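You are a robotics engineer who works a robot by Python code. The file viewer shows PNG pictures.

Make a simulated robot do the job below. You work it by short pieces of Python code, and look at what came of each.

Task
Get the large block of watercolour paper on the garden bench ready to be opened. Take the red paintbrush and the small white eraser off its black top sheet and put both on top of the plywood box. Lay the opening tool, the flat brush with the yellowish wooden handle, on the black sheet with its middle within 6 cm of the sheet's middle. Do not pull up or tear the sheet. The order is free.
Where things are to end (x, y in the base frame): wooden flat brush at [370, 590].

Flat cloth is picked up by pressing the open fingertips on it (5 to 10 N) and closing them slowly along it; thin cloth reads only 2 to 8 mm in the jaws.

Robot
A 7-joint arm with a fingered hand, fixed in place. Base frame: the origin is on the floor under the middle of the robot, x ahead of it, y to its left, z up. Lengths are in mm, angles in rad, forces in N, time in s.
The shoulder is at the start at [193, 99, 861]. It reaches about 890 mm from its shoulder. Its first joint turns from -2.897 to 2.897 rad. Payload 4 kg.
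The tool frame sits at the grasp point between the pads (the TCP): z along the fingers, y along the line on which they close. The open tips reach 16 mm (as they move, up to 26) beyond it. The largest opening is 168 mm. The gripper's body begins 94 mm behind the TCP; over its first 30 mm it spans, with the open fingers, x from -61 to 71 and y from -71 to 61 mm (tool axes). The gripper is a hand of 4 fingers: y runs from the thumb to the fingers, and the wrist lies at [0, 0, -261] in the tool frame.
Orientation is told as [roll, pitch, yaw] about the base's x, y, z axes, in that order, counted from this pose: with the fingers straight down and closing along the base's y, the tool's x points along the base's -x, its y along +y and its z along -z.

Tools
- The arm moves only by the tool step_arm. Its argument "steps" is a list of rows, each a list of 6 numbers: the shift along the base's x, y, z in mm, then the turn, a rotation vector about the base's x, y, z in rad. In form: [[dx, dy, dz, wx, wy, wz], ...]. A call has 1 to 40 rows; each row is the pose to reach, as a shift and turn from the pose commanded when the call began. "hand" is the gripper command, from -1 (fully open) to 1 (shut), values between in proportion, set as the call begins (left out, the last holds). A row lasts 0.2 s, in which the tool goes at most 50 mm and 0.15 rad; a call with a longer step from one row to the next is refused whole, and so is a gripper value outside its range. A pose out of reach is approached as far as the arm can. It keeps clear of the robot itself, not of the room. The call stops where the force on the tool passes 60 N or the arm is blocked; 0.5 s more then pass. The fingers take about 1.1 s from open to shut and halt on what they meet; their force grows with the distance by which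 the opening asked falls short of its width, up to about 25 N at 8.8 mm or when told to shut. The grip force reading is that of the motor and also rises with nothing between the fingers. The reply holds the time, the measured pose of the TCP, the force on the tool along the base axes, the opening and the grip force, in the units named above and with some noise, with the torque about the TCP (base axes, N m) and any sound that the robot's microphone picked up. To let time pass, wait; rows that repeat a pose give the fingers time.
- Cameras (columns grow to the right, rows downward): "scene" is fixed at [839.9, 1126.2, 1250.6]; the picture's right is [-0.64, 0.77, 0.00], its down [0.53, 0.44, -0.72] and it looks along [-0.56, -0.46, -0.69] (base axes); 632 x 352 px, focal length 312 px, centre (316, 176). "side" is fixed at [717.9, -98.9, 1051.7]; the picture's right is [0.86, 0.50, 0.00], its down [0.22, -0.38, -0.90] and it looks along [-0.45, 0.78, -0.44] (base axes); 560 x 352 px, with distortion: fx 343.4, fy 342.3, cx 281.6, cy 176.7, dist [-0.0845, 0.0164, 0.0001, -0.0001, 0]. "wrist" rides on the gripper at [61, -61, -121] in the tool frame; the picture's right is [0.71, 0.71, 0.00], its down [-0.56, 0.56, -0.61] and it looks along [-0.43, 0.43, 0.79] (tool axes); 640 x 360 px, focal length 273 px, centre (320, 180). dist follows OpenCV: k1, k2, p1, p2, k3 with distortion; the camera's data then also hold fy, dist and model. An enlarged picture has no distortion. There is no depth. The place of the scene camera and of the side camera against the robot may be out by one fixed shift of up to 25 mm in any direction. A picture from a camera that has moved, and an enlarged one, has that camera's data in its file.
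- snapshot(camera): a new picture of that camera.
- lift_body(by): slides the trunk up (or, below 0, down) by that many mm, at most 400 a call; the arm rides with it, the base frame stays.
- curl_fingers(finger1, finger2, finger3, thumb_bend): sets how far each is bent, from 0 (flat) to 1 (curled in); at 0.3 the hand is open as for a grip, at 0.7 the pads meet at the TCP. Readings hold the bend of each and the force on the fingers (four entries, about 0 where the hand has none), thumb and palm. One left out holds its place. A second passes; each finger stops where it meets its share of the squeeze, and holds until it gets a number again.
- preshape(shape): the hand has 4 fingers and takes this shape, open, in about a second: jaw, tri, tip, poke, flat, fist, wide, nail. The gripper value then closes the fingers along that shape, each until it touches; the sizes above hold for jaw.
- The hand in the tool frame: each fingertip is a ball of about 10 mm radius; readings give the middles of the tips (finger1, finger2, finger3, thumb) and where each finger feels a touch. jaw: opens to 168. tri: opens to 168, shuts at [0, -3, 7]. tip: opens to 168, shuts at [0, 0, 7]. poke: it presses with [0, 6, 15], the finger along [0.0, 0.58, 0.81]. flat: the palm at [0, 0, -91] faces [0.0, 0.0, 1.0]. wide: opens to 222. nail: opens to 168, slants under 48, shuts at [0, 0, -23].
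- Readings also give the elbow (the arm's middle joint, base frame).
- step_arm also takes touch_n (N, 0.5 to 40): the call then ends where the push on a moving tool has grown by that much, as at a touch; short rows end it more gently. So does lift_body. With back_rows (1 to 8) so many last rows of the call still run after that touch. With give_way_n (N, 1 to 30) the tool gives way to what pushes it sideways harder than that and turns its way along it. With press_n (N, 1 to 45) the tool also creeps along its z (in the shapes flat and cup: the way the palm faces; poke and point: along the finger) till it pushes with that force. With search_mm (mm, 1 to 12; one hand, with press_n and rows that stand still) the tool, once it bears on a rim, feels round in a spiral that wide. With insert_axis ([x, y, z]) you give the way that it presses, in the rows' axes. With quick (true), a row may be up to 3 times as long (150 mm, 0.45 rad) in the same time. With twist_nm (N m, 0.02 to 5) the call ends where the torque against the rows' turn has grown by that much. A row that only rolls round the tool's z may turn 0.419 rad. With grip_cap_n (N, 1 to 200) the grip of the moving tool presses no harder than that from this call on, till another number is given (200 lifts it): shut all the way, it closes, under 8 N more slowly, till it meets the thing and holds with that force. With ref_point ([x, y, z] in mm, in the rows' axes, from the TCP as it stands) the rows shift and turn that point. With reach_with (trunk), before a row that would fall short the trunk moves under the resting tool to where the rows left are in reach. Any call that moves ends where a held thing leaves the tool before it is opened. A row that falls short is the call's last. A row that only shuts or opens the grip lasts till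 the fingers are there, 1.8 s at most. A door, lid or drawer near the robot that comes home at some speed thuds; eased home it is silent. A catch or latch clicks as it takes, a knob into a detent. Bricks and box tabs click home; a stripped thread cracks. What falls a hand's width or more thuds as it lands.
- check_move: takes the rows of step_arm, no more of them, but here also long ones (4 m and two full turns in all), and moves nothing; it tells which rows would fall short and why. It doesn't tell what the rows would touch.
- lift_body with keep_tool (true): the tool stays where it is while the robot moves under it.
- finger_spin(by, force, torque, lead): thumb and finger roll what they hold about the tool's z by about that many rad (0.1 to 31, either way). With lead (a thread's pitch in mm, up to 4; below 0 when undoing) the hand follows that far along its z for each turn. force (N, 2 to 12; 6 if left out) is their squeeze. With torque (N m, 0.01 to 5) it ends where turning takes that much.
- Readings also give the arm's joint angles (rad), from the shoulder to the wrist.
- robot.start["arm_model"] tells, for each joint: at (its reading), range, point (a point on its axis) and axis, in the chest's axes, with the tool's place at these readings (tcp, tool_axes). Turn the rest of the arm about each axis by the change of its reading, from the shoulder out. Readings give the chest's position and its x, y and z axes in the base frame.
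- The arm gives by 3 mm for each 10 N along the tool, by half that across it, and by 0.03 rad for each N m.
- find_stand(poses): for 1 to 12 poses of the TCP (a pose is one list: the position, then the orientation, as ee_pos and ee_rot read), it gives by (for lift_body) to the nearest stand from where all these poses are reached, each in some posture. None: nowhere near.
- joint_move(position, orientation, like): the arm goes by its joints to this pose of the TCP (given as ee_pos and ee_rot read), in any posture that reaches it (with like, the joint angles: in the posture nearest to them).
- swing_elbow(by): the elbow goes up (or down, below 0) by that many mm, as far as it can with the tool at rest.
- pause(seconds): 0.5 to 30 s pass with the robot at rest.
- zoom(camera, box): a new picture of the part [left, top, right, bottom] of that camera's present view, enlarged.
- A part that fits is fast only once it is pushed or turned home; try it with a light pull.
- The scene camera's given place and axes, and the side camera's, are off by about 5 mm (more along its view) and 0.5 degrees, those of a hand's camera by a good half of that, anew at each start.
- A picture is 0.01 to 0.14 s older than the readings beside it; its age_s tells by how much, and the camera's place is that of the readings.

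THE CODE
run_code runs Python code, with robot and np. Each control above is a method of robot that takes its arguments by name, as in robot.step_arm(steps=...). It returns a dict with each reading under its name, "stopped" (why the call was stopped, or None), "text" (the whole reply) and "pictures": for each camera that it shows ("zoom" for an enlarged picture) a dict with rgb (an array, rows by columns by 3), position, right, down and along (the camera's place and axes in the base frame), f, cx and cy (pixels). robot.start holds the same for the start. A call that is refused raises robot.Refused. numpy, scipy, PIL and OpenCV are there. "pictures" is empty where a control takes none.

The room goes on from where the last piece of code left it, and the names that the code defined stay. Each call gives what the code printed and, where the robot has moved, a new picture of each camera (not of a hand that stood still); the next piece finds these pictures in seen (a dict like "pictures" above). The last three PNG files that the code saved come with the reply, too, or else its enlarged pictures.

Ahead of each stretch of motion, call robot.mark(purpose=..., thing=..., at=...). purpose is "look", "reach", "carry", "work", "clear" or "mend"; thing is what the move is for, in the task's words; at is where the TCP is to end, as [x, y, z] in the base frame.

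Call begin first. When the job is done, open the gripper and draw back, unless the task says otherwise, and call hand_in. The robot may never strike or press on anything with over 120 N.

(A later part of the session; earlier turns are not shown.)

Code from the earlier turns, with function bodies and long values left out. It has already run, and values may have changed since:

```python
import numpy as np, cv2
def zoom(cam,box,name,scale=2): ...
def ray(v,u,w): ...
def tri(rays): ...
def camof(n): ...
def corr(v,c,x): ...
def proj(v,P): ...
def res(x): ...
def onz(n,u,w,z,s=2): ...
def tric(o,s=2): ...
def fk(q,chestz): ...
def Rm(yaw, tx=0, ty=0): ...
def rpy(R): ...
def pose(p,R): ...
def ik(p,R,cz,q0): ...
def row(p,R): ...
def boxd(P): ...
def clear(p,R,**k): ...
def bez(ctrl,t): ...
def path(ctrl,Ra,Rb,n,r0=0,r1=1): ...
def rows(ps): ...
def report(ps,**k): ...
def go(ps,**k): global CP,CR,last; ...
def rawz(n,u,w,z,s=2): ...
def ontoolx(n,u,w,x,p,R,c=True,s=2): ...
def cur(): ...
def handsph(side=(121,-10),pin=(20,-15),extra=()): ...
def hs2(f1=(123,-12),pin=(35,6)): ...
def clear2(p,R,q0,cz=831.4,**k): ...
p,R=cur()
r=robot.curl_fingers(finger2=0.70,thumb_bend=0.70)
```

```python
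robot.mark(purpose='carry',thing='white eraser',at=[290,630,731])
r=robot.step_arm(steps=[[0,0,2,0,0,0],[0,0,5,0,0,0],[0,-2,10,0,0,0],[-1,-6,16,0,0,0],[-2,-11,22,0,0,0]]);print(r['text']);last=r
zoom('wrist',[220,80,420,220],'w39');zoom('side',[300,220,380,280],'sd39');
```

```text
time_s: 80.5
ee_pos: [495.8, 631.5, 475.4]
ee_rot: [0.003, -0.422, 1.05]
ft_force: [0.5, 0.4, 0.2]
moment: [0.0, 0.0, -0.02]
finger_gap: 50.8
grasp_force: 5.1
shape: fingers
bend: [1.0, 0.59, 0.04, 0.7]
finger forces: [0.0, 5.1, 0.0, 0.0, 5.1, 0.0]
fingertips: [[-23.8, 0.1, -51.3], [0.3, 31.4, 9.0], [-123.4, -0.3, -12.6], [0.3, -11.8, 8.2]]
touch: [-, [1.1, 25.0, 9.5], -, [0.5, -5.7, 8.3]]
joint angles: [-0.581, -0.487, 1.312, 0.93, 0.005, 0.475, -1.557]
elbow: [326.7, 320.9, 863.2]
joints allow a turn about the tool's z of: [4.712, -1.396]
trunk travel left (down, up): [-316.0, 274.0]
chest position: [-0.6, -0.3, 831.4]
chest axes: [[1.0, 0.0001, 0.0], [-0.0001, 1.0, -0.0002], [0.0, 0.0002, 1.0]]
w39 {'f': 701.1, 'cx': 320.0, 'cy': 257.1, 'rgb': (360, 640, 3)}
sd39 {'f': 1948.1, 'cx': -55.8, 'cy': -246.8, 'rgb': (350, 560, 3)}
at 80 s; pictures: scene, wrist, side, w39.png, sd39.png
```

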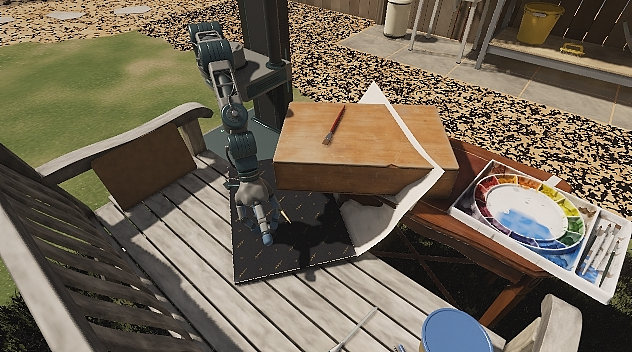

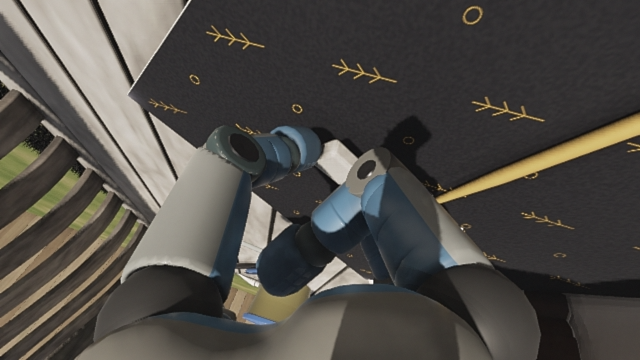

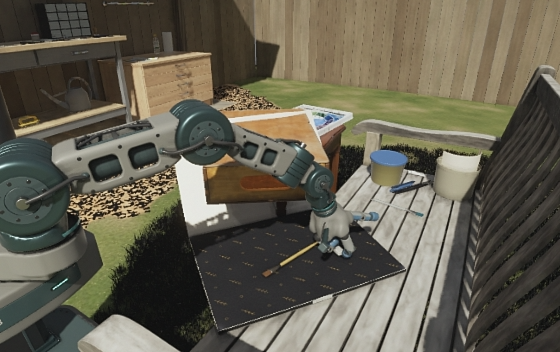

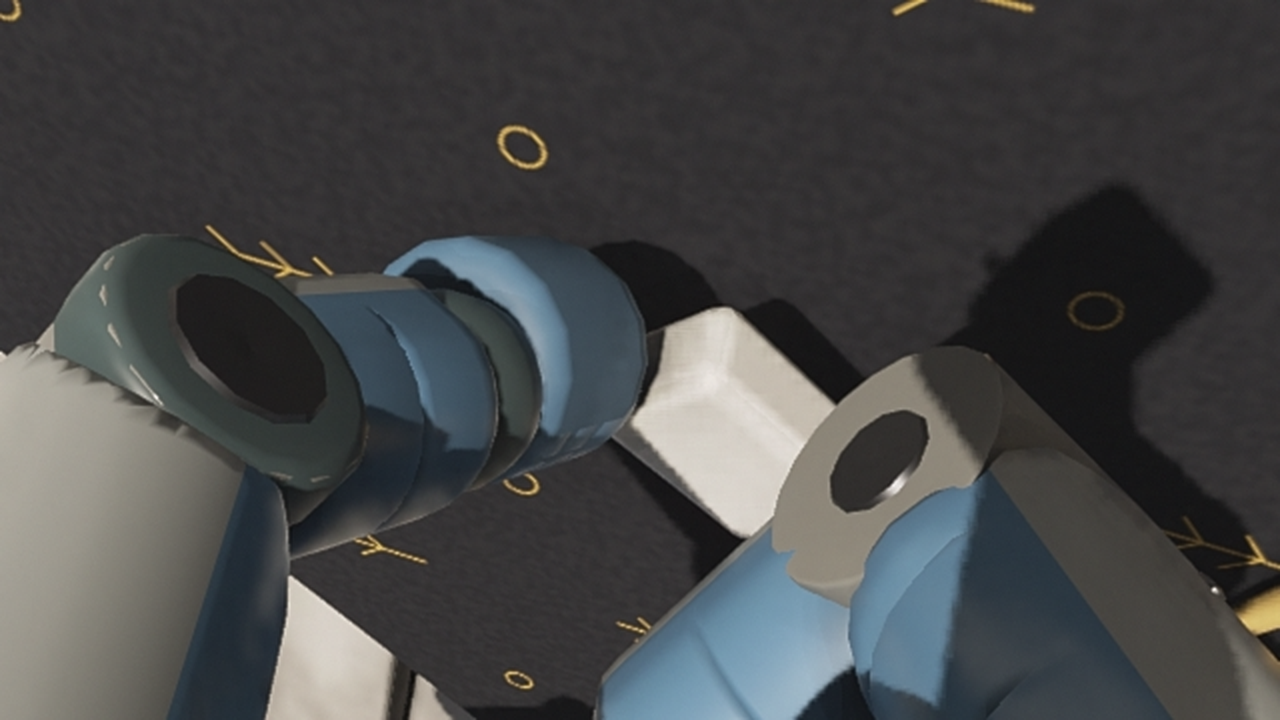

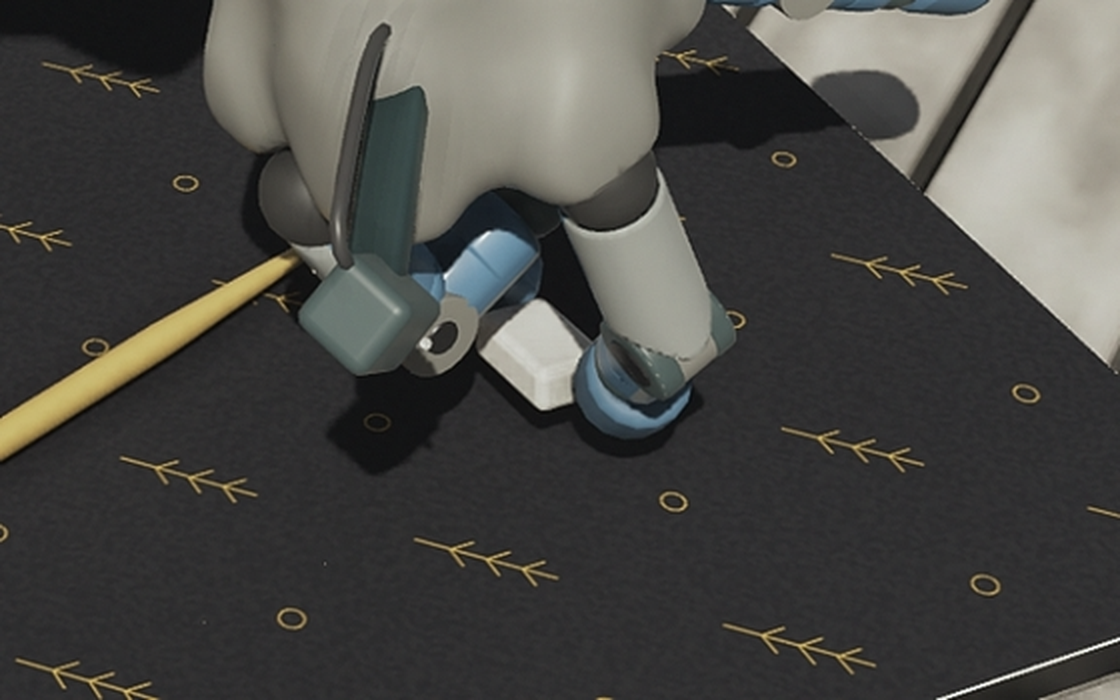

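```python
RE2=Rm(60,ty=-24,tx=-0.3)
CP=np.array([496.,632,475]);CR=RE2
EP_=np.array([286,634,711.5])
TP=EP_+[0,0,12]-RE2@np.array([0,9.8,8.5]);print(TP)
q0=np.array(last['joint angles'])
ps=path([CP,[478,540,520],[470,490,740],[390,560,830],TP+[4,-4,70],TP+[0,0,16]],CR,RE2,20)
pp=CP
for p,R in ps:print(p.round(),round(np.linalg.norm(p-pp)),clear2(p,R,q0,f1=(40,-45),pin=(31,12)));pp=p
print(robot.check_move(steps=rows(ps))['text'])
```

```text
[292.79351272 626.08566192 731.2137175 ]
[494. 624. 479.] 9 (18, [0.0, 0.0, -115.0], 'arm', 90, 'low', 456, 'ikerr', np.float64(0.0))
[492. 610. 490.] 18 (26, [0.0, 0.0, -115.0], 'arm', 104, 'low', 467, 'ikerr', np.float64(0.0))
[488. 592. 511.] 27 (33, [0.0, 68.0, -50.0], 'arm', 125, 'low', 487, 'ikerr', np.float64(0.0))
[483. 578. 533.] 27 (24, [0.0, 68.0, -50.0], 'arm', 145, 'low', 510, 'ikerr', np.float64(0.0))
[479. 566. 557.] 27 (26, [0.0, 68.0, -50.0], 'arm', 165, 'low', 534, 'ikerr', np.float64(0.0))
[473. 556. 582.] 27 (31, [0.0, 68.0, -50.0], 'arm', 185, 'low', 559, 'ikerr', np.float64(0.0))
[467. 549. 608.] 27 (33, [0.0, 68.0, -50.0], 'arm', 204, 'low', 585, 'ikerr', np.float64(0.0))
[460. 545. 634.] 27 (33, [0.0, 68.0, -50.0], 'arm', 222, 'low', 611, 'ikerr', np.float64(0.0))
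[452. 542. 660.] 27 (31, [0.0, 68.0, -50.0], 'arm', 239, 'low', 637, 'ikerr', np.float64(0.0))
[442. 542. 685.] 27 (30, [0.0, 68.0, -50.0], 'arm', 254, 'low', 662, 'ikerr', np.float64(0.0))
[430. 544. 710.] 27 (40, [0.0, 68.0, -50.0], 'arm', 268, 'low', 687, 'ikerr', np.float64(0.0))
[416. 548. 733.] 27 (33, [0.0, 31.0, 12.0], 'arm', 279, 'low', 710, 'ikerr', np.float64(0.0))
[400. 556. 753.] 27 (31, [0.0, 31.0, 12.0], 'arm', 288, 'low', 730, 'ikerr', np.float64(0.0))
[381. 566. 770.] 27 (38, [0.0, 31.0, 12.0], 'arm', 293, 'low', 747, 'ikerr', np.float64(0.0))
[360. 579. 782.] 27 (49, [0.0, 31.0, 12.0], 'arm', 294, 'low', 759, 'ikerr', np.float64(0.0))
[338. 594. 786.] 27 (53, [0.0, 31.0, 12.0], 'arm', 290, 'low', 763, 'ikerr', np.float64(0.0))
[316. 609. 781.] 27 (48, [0.0, -31.0, 12.0], 'arm', 280, 'low', 758, 'ikerr', np.float64(0.0))
[301. 620. 768.] 23 (35, [0.0, -31.0, 12.0], 'arm', 267, 'low', 745, 'ikerr', np.float64(0.0))
[294. 625. 755.] 15 (22, [0.0, -31.0, 12.0], 'arm', 255, 'low', 732, 'ikerr', np.float64(0.0))
[293. 626. 747.] 8 (14, [0.0, -31.0, 12.0], 'arm', 249, 'low', 724, 'ikerr', np.float64(0.0))
every row is in reach
fingertips at the last pose, as now bent (base frame): [[294.0, 625.0, 805.0], [268.0, 645.0, 740.0], [348.0, 719.0, 811.0], [306.0, 622.0, 741.0]]
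at 80 s; pictures: scene, wrist, side
```

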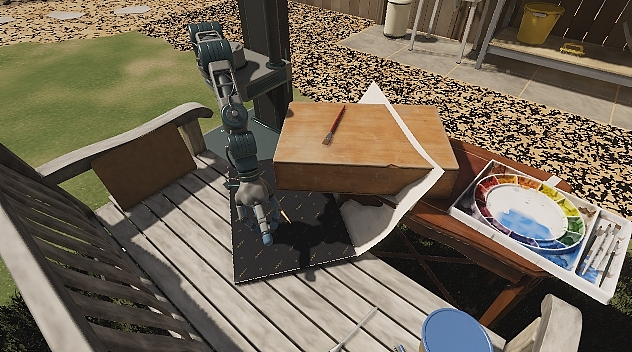

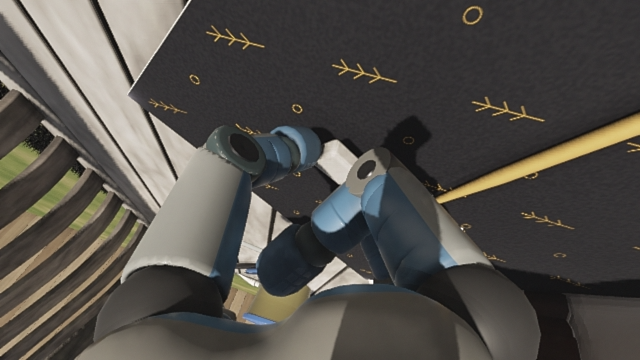

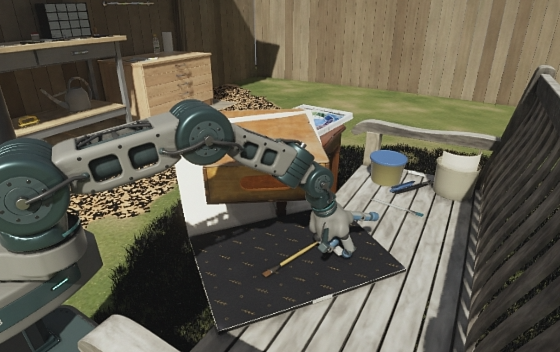

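```python
robot.mark(purpose='carry',thing='white eraser',at=TP.round().tolist())
r=go(ps)
assert r['stopped'] is None and min(r['finger forces'][1],r['finger forces'][4])>1.5
r=go([(TP+[0,0,z],RE2) for z in(12,8,5,3,1,-1,-3,-5,-7)],touch_n=1.5)
zoom('side',[220,100,340,180],'sd40');
```

```text
time_s: 84.8
ee_pos: [294.8, 625.3, 747.7]
ee_rot: [0.004, -0.422, 1.049]
ft_force: [-0.2, 0.0, 1.1]
moment: [0.01, 0.0, -0.02]
finger_gap: 50.6
grasp_force: 5.3
shape: fingers
bend: [1.0, 0.59, 0.04, 0.7]
finger forces: [0.0, 4.9, 0.1, 0.0, 5.1, 0.0]
fingertips: [[-23.8, 0.1, -51.3], [0.3, 31.4, 9.0], [-123.4, -0.3, -12.6], [0.3, -11.8, 8.2]]
touch: [-, [0.8, 25.6, 9.8], -, [-0.5, -4.4, 8.9]]
joint angles: [-0.63, -0.874, 0.497, 1.403, 0.265, 0.838, -1.351]
elbow: [207.6, 252.4, 1042.9]
joints allow a turn about the tool's z of: [4.363, -1.571]
trunk travel left (down, up): [-316.0, 274.0]
chest position: [-0.6, -0.3, 831.4]
chest axes: [[1.0, 0.0, 0.0], [0.0, 1.0, -0.0002], [0.0, 0.0002, 1.0]]
time_s: 86.8
ee_pos: [295.4, 625.2, 731.7]
ee_rot: [0.005, -0.422, 1.049]
ft_force: [0.5, -1.1, 0.6]
moment: [0.02, -0.02, -0.01]
finger_gap: 50.7
grasp_force: 5.1
shape: fingers
bend: [1.0, 0.59, 0.04, 0.7]
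finger forces: [0.0, 5.0, 0.1, 0.1, 5.5, 0.0]
fingertips: [[-23.8, 0.1, -51.3], [0.3, 31.4, 9.0], [-123.4, -0.3, -12.6], [0.3, -11.8, 8.2]]
touch: [-, [0.5, 24.5, 9.6], -, [0.0, -5.2, 9.3]]
joint angles: [-0.62, -0.885, 0.517, 1.429, 0.251, 0.796, -1.333]
elbow: [204.8, 258.7, 1042.8]
joints allow a turn about the tool's z of: [4.363, -1.571]
trunk travel left (down, up): [-316.0, 274.0]
chest position: [-0.6, -0.3, 831.3]
chest axes: [[1.0, -0.0001, 0.0], [0.0001, 1.0, -0.0002], [0.0, 0.0002, 1.0]]
stopped in row 7: the force on the tool changed by as much as was asked; the commanded pose now lies on the row's line, as far along as the tool got
sd40 {'f': 1487.8, 'cx': 286.9, 'cy': 335.6, 'rgb': (350, 560, 3)}
at 87 s; pictures: scene, wrist, side, sd40.png
```

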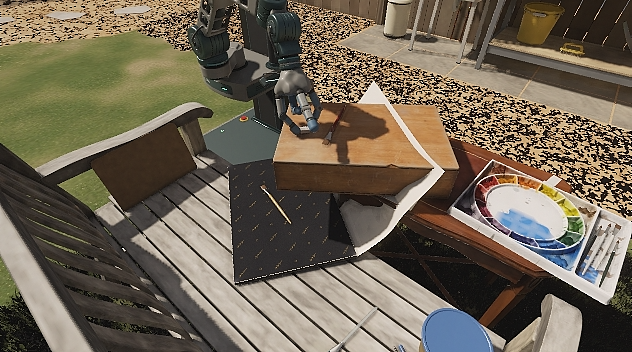

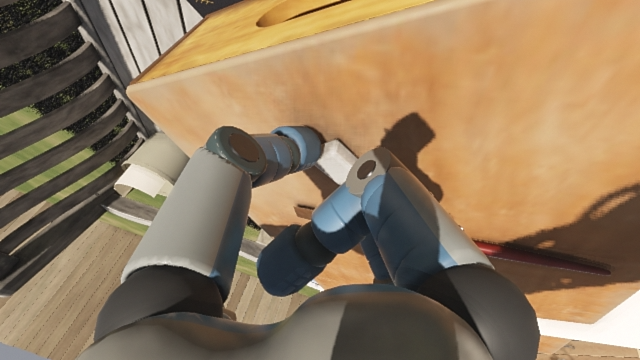

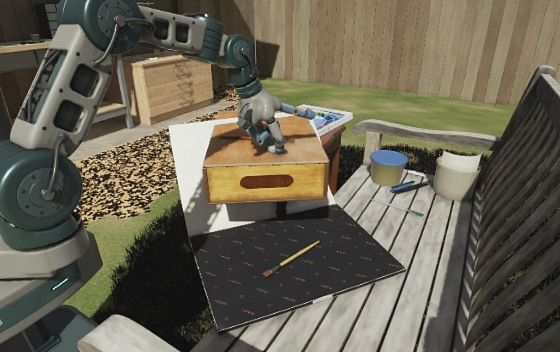

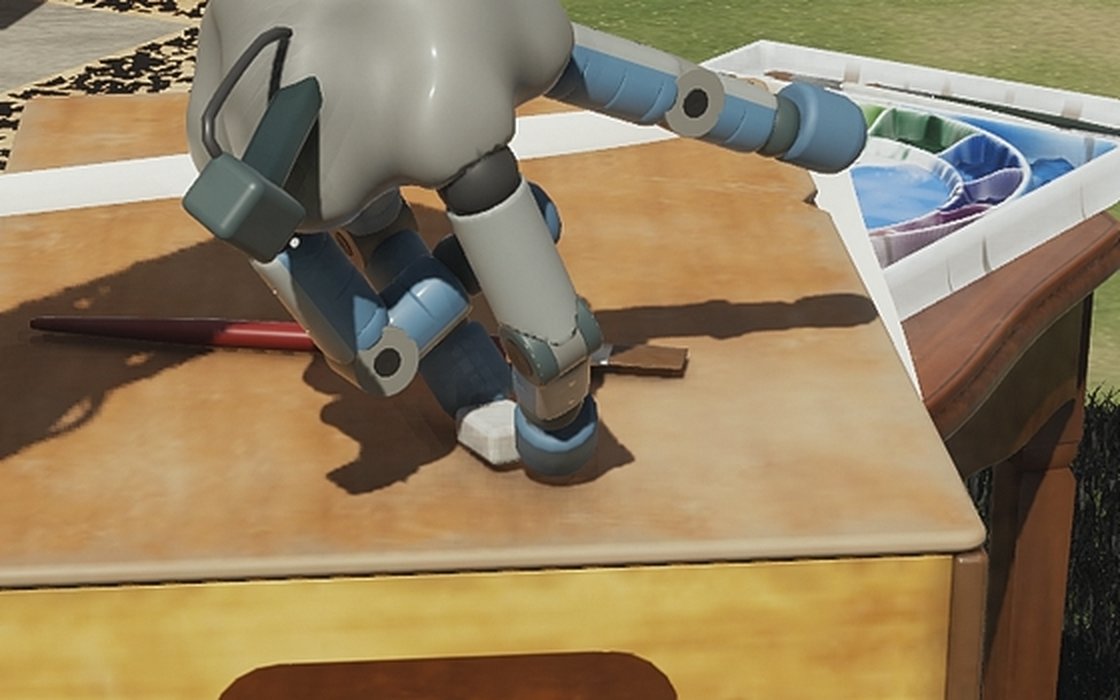

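```python
robot.mark(purpose='clear',thing='white eraser',at=[250,520,860])
r=robot.curl_fingers(finger2=0.53,thumb_bend=0.60);print(r['text']);last=r
zoom('side',[240,120,310,165],'sd41');
```

```text
time_s: 88.1
ee_pos: [295.2, 625.4, 731.7]
ee_rot: [0.005, -0.422, 1.049]
ft_force: [-0.5, 0.3, -0.6]
mean force: [-0.07, -0.21, 0.24]
moment: [-0.01, 0.02, 0.03]
finger_gap: 52.3
grasp_force: 0.1
shape: fingers
bend: [1.0, 0.56, 0.04, 0.64]
finger forces: [0.1, 0.1, 0.1, 0.0, 0.0, 0.0]
fingertips: [[-23.8, 0.1, -51.3], [-0.1, 38.4, 8.2], [-123.4, -0.3, -12.6], [0.1, -22.0, 7.0]]
joint angles: [-0.621, -0.885, 0.517, 1.429, 0.253, 0.796, -1.333]
elbow: [204.8, 258.7, 1042.8]
trunk travel left (down, up): [-316.0, 274.0]
chest position: [-0.6, -0.3, 831.4]
chest axes: [[1.0, 0.0, 0.0], [0.0, 1.0, -0.0002], [0.0, 0.0002, 1.0]]
sd41 {'f': 2652.4, 'cx': 331.0, 'cy': 440.7, 'rgb': (350, 560, 3)}
at 88 s; pictures: scene, wrist, side, sd41.png
```

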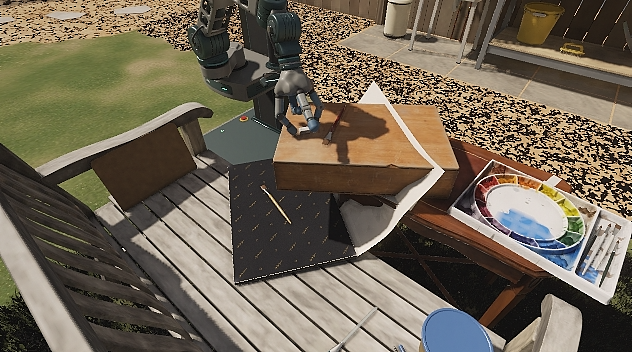

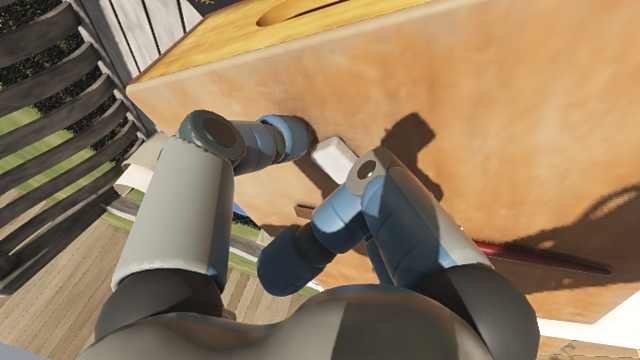

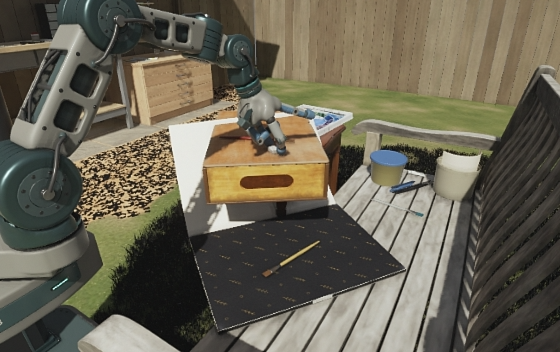

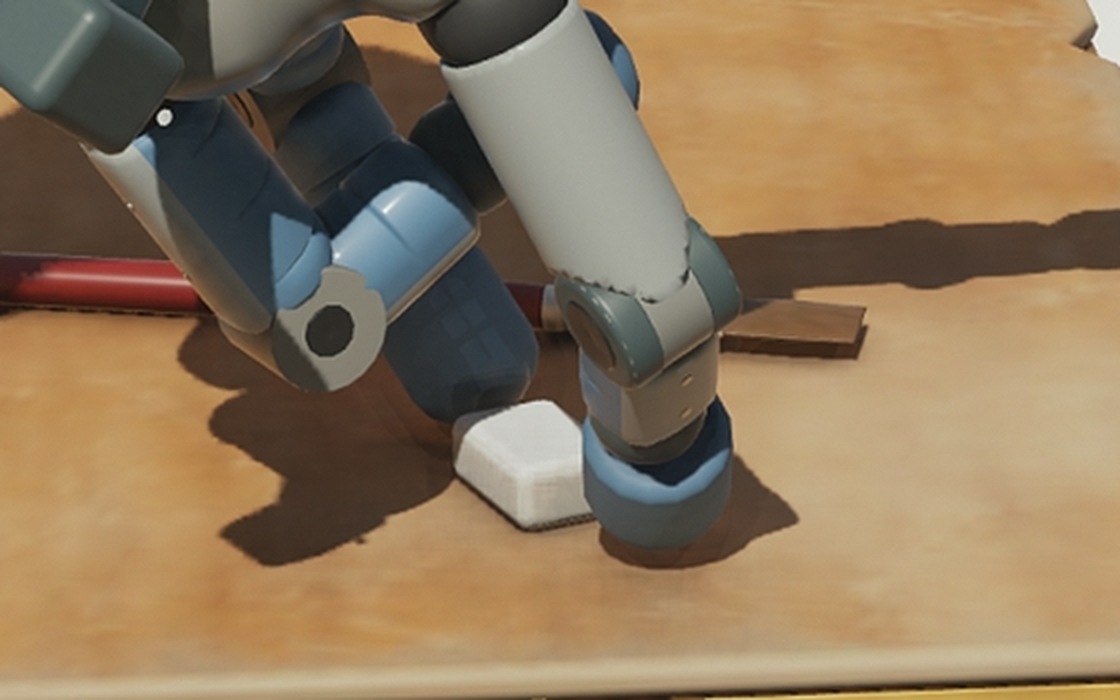

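```python
CP=np.array([294.,625.6,731]);CR=RE2
ps=[(CP+np.array(d),RE2) for d in([0,0,7],[0,-2,22],[-2,-8,44],[-5,-19,68])]
ps2=[(CP+np.array(d),RE2) for d in([-9,-34,90],[-14,-52,108],[-19,-70,121],[-23,-85,130],[-26,-95,135],[-27,-99,137])]
print(robot.check_move(steps=rows(ps+ps2))['text'])
r=go(ps)
r=go(ps2,hand=-1,grip_cap_n=200)
```

```text
every row is in reach
fingertips at the last pose, as now bent (base frame): [[267.0, 526.0, 926.0], [236.0, 548.0, 862.0], [321.0, 620.0, 932.0], [287.0, 518.0, 863.0]]
time_s: 89.4
ee_pos: [289.0, 606.8, 800.0]
ee_rot: [0.005, -0.422, 1.049]
ft_force: [-0.2, -0.1, 0.1]
moment: [0.0, 0.01, 0.0]
finger_gap: 55.7
grasp_force: 0.0
shape: fingers
bend: [1.0, 0.53, 0.04, 0.6]
finger forces: [0.0, 0.0, 0.0, 0.0, 0.0, 0.0]
fingertips: [[-23.8, 0.1, -51.3], [-0.5, 45.1, 7.1], [-123.4, -0.3, -12.6], [-0.5, -31.4, 7.1]]
joint angles: [-0.646, -0.874, 0.382, 1.395, 0.319, 0.958, -1.401]
elbow: [202.2, 229.5, 1062.6]
joints allow a turn about the tool's z of: [4.363, -1.571]
trunk travel left (down, up): [-316.0, 274.0]
chest position: [-0.6, -0.1, 831.3]
chest axes: [[1.0, 0.0, -0.0001], [0.0, 1.0, -0.0005], [0.0001, 0.0005, 1.0]]
time_s: 91.1
ee_pos: [267.9, 526.5, 868.9]
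ee_rot: [0.005, -0.422, 1.049]
ft_force: [0.0, 0.4, -0.3]
moment: [0.01, 0.01, 0.03]
finger_gap: 167.7
grasp_force: 0.1
shape: nail
bend: [0.05, 0.3, 0.04, 0.29]
finger forces: [0.0, 0.1, 0.0, 0.0, 0.0, 0.0]
fingertips: [[123.6, -0.7, -13.0], [0.2, 94.1, 6.8], [-123.4, -0.3, -12.6], [-0.2, -94.7, 6.1]]
joint angles: [-0.621, -0.99, 0.075, 1.566, 0.48, 1.089, -1.482]
elbow: [192.3, 149.5, 1089.1]
joints allow a turn about the tool's z of: [4.538, -1.396]
trunk travel left (down, up): [-316.0, 274.0]
chest position: [-0.6, -0.3, 831.4]
chest axes: [[1.0, 0.0, 0.0], [0.0, 1.0, -0.0002], [0.0, 0.0002, 1.0]]
at 91 s; pictures: scene, wrist, side
```

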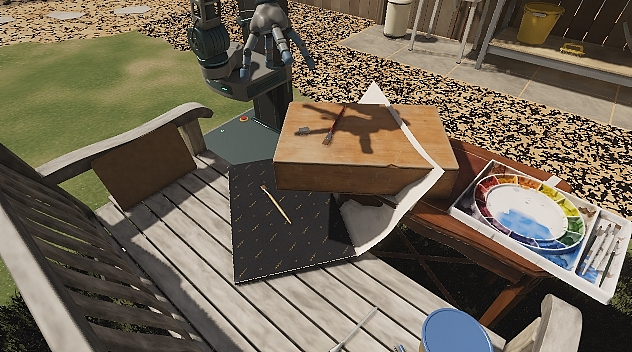

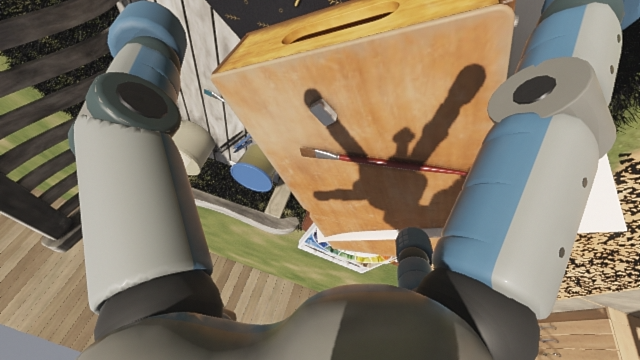

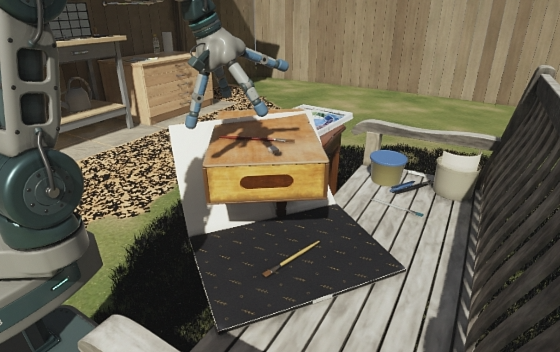

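```python
zoom('scene',[260,80,476,200],'sc42');zoom('side',[180,190,420,340],'sd42');zoom('scene',[200,150,380,300],'sc43');
```

```text
sc42 {'f': 912.5, 'cx': 163.9, 'cy': 281.3, 'rgb': (352, 632, 3)}
sd42 {'f': 770.5, 'cx': 236.4, 'cy': -30.0, 'rgb': (350, 560, 3)}
sc43 {'f': 731.9, 'cx': 377.0, 'cy': 61.0, 'rgb': (352, 632, 3)}
at 91 s; pictures: sc42.png, sd42.png, sc43.png
```

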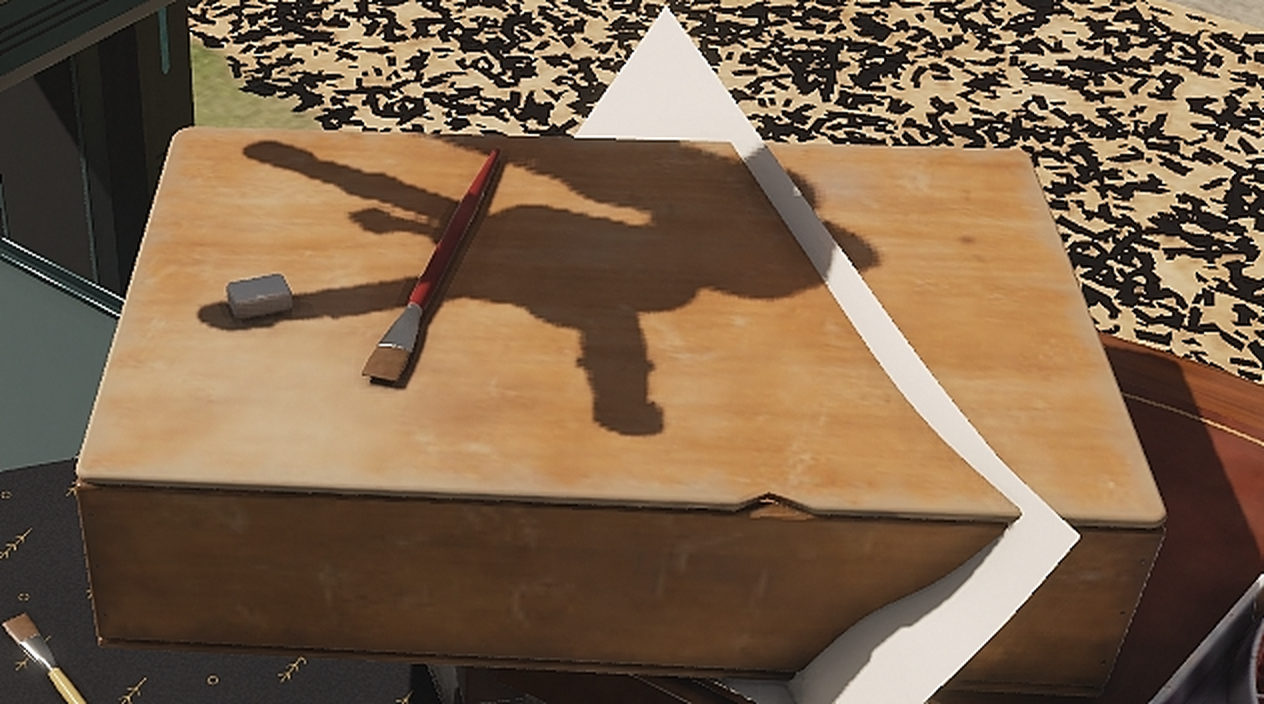

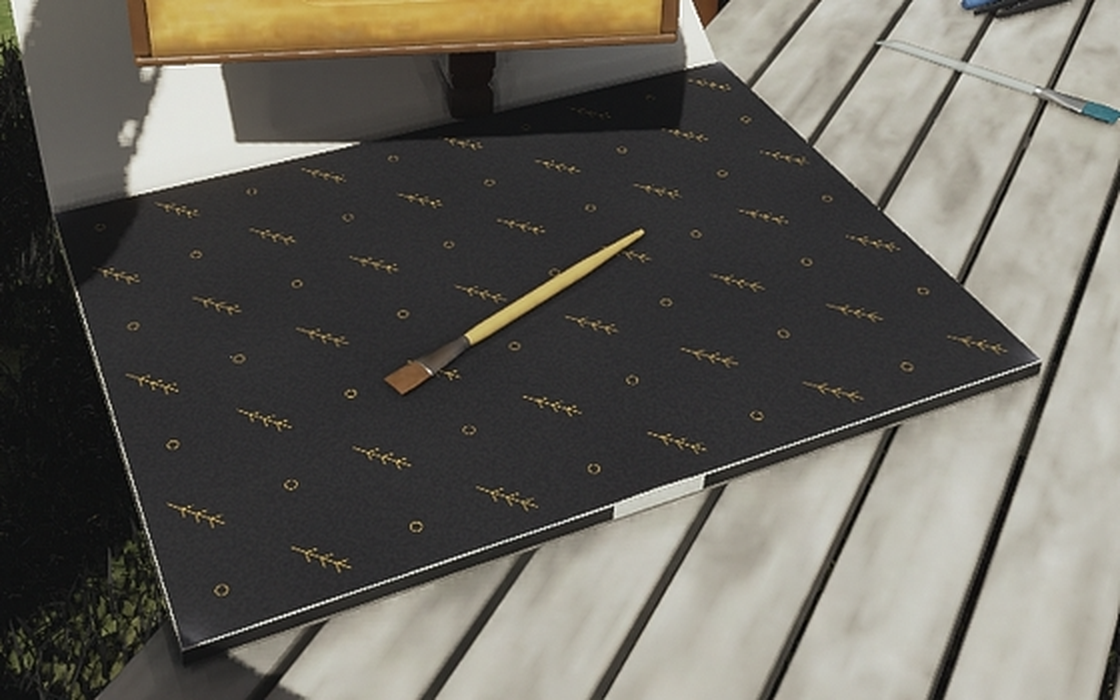

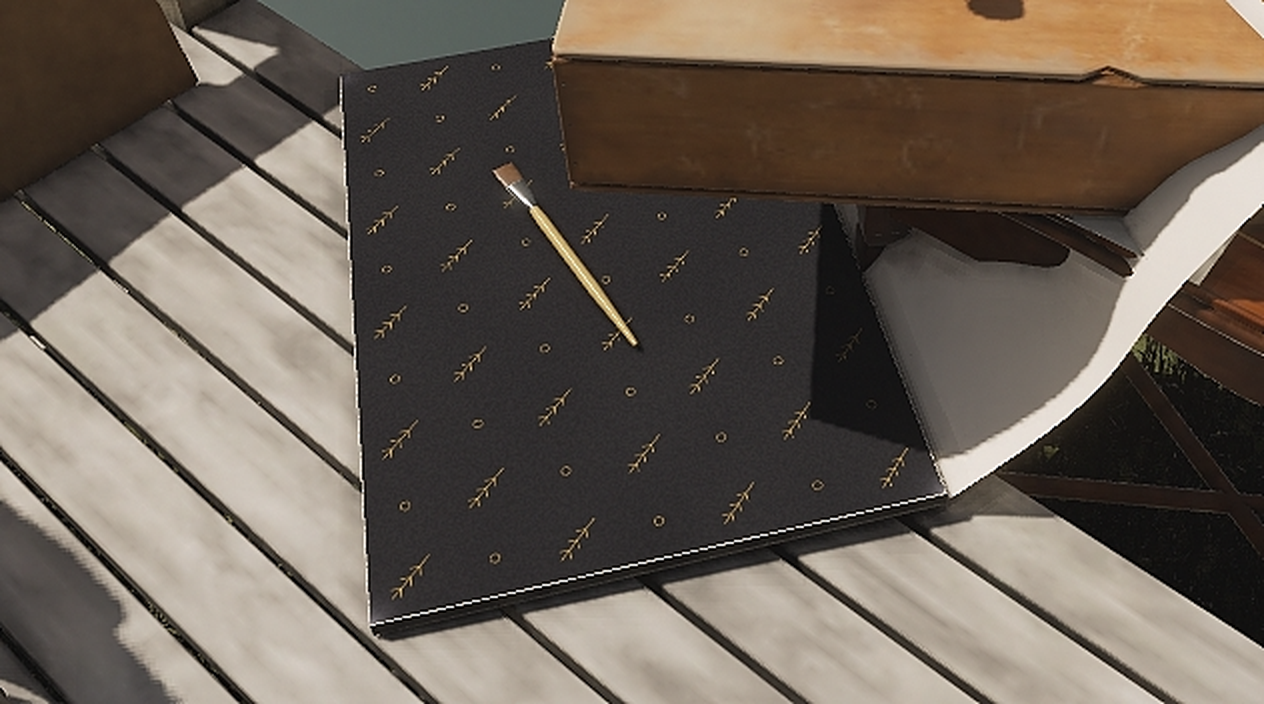

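```python
a=tric([('sc43',635,345),('sd42',643,232)])[0];b=tric([('sc43',503,167),('sd42',394,387)])[0]
A=tric([('sc43',341,77),('sd42',183,650)])[0];C=tric([('sc43',946,493),('sd42',719,63)])[0]
m=(a+b)/2;c=(A+C)/2;print(m.round(),c.round(),np.linalg.norm((m-c)[:2]).round(),np.linalg.norm(m[:2]-[370,590]).round())
```

```text
[382. 572. 439.] [365. 592. 433.] 26.0 22.0
at 91 s; pictures: none, as the robot has not moved
```

Request:
hand_in()

```text
Handed in.
```

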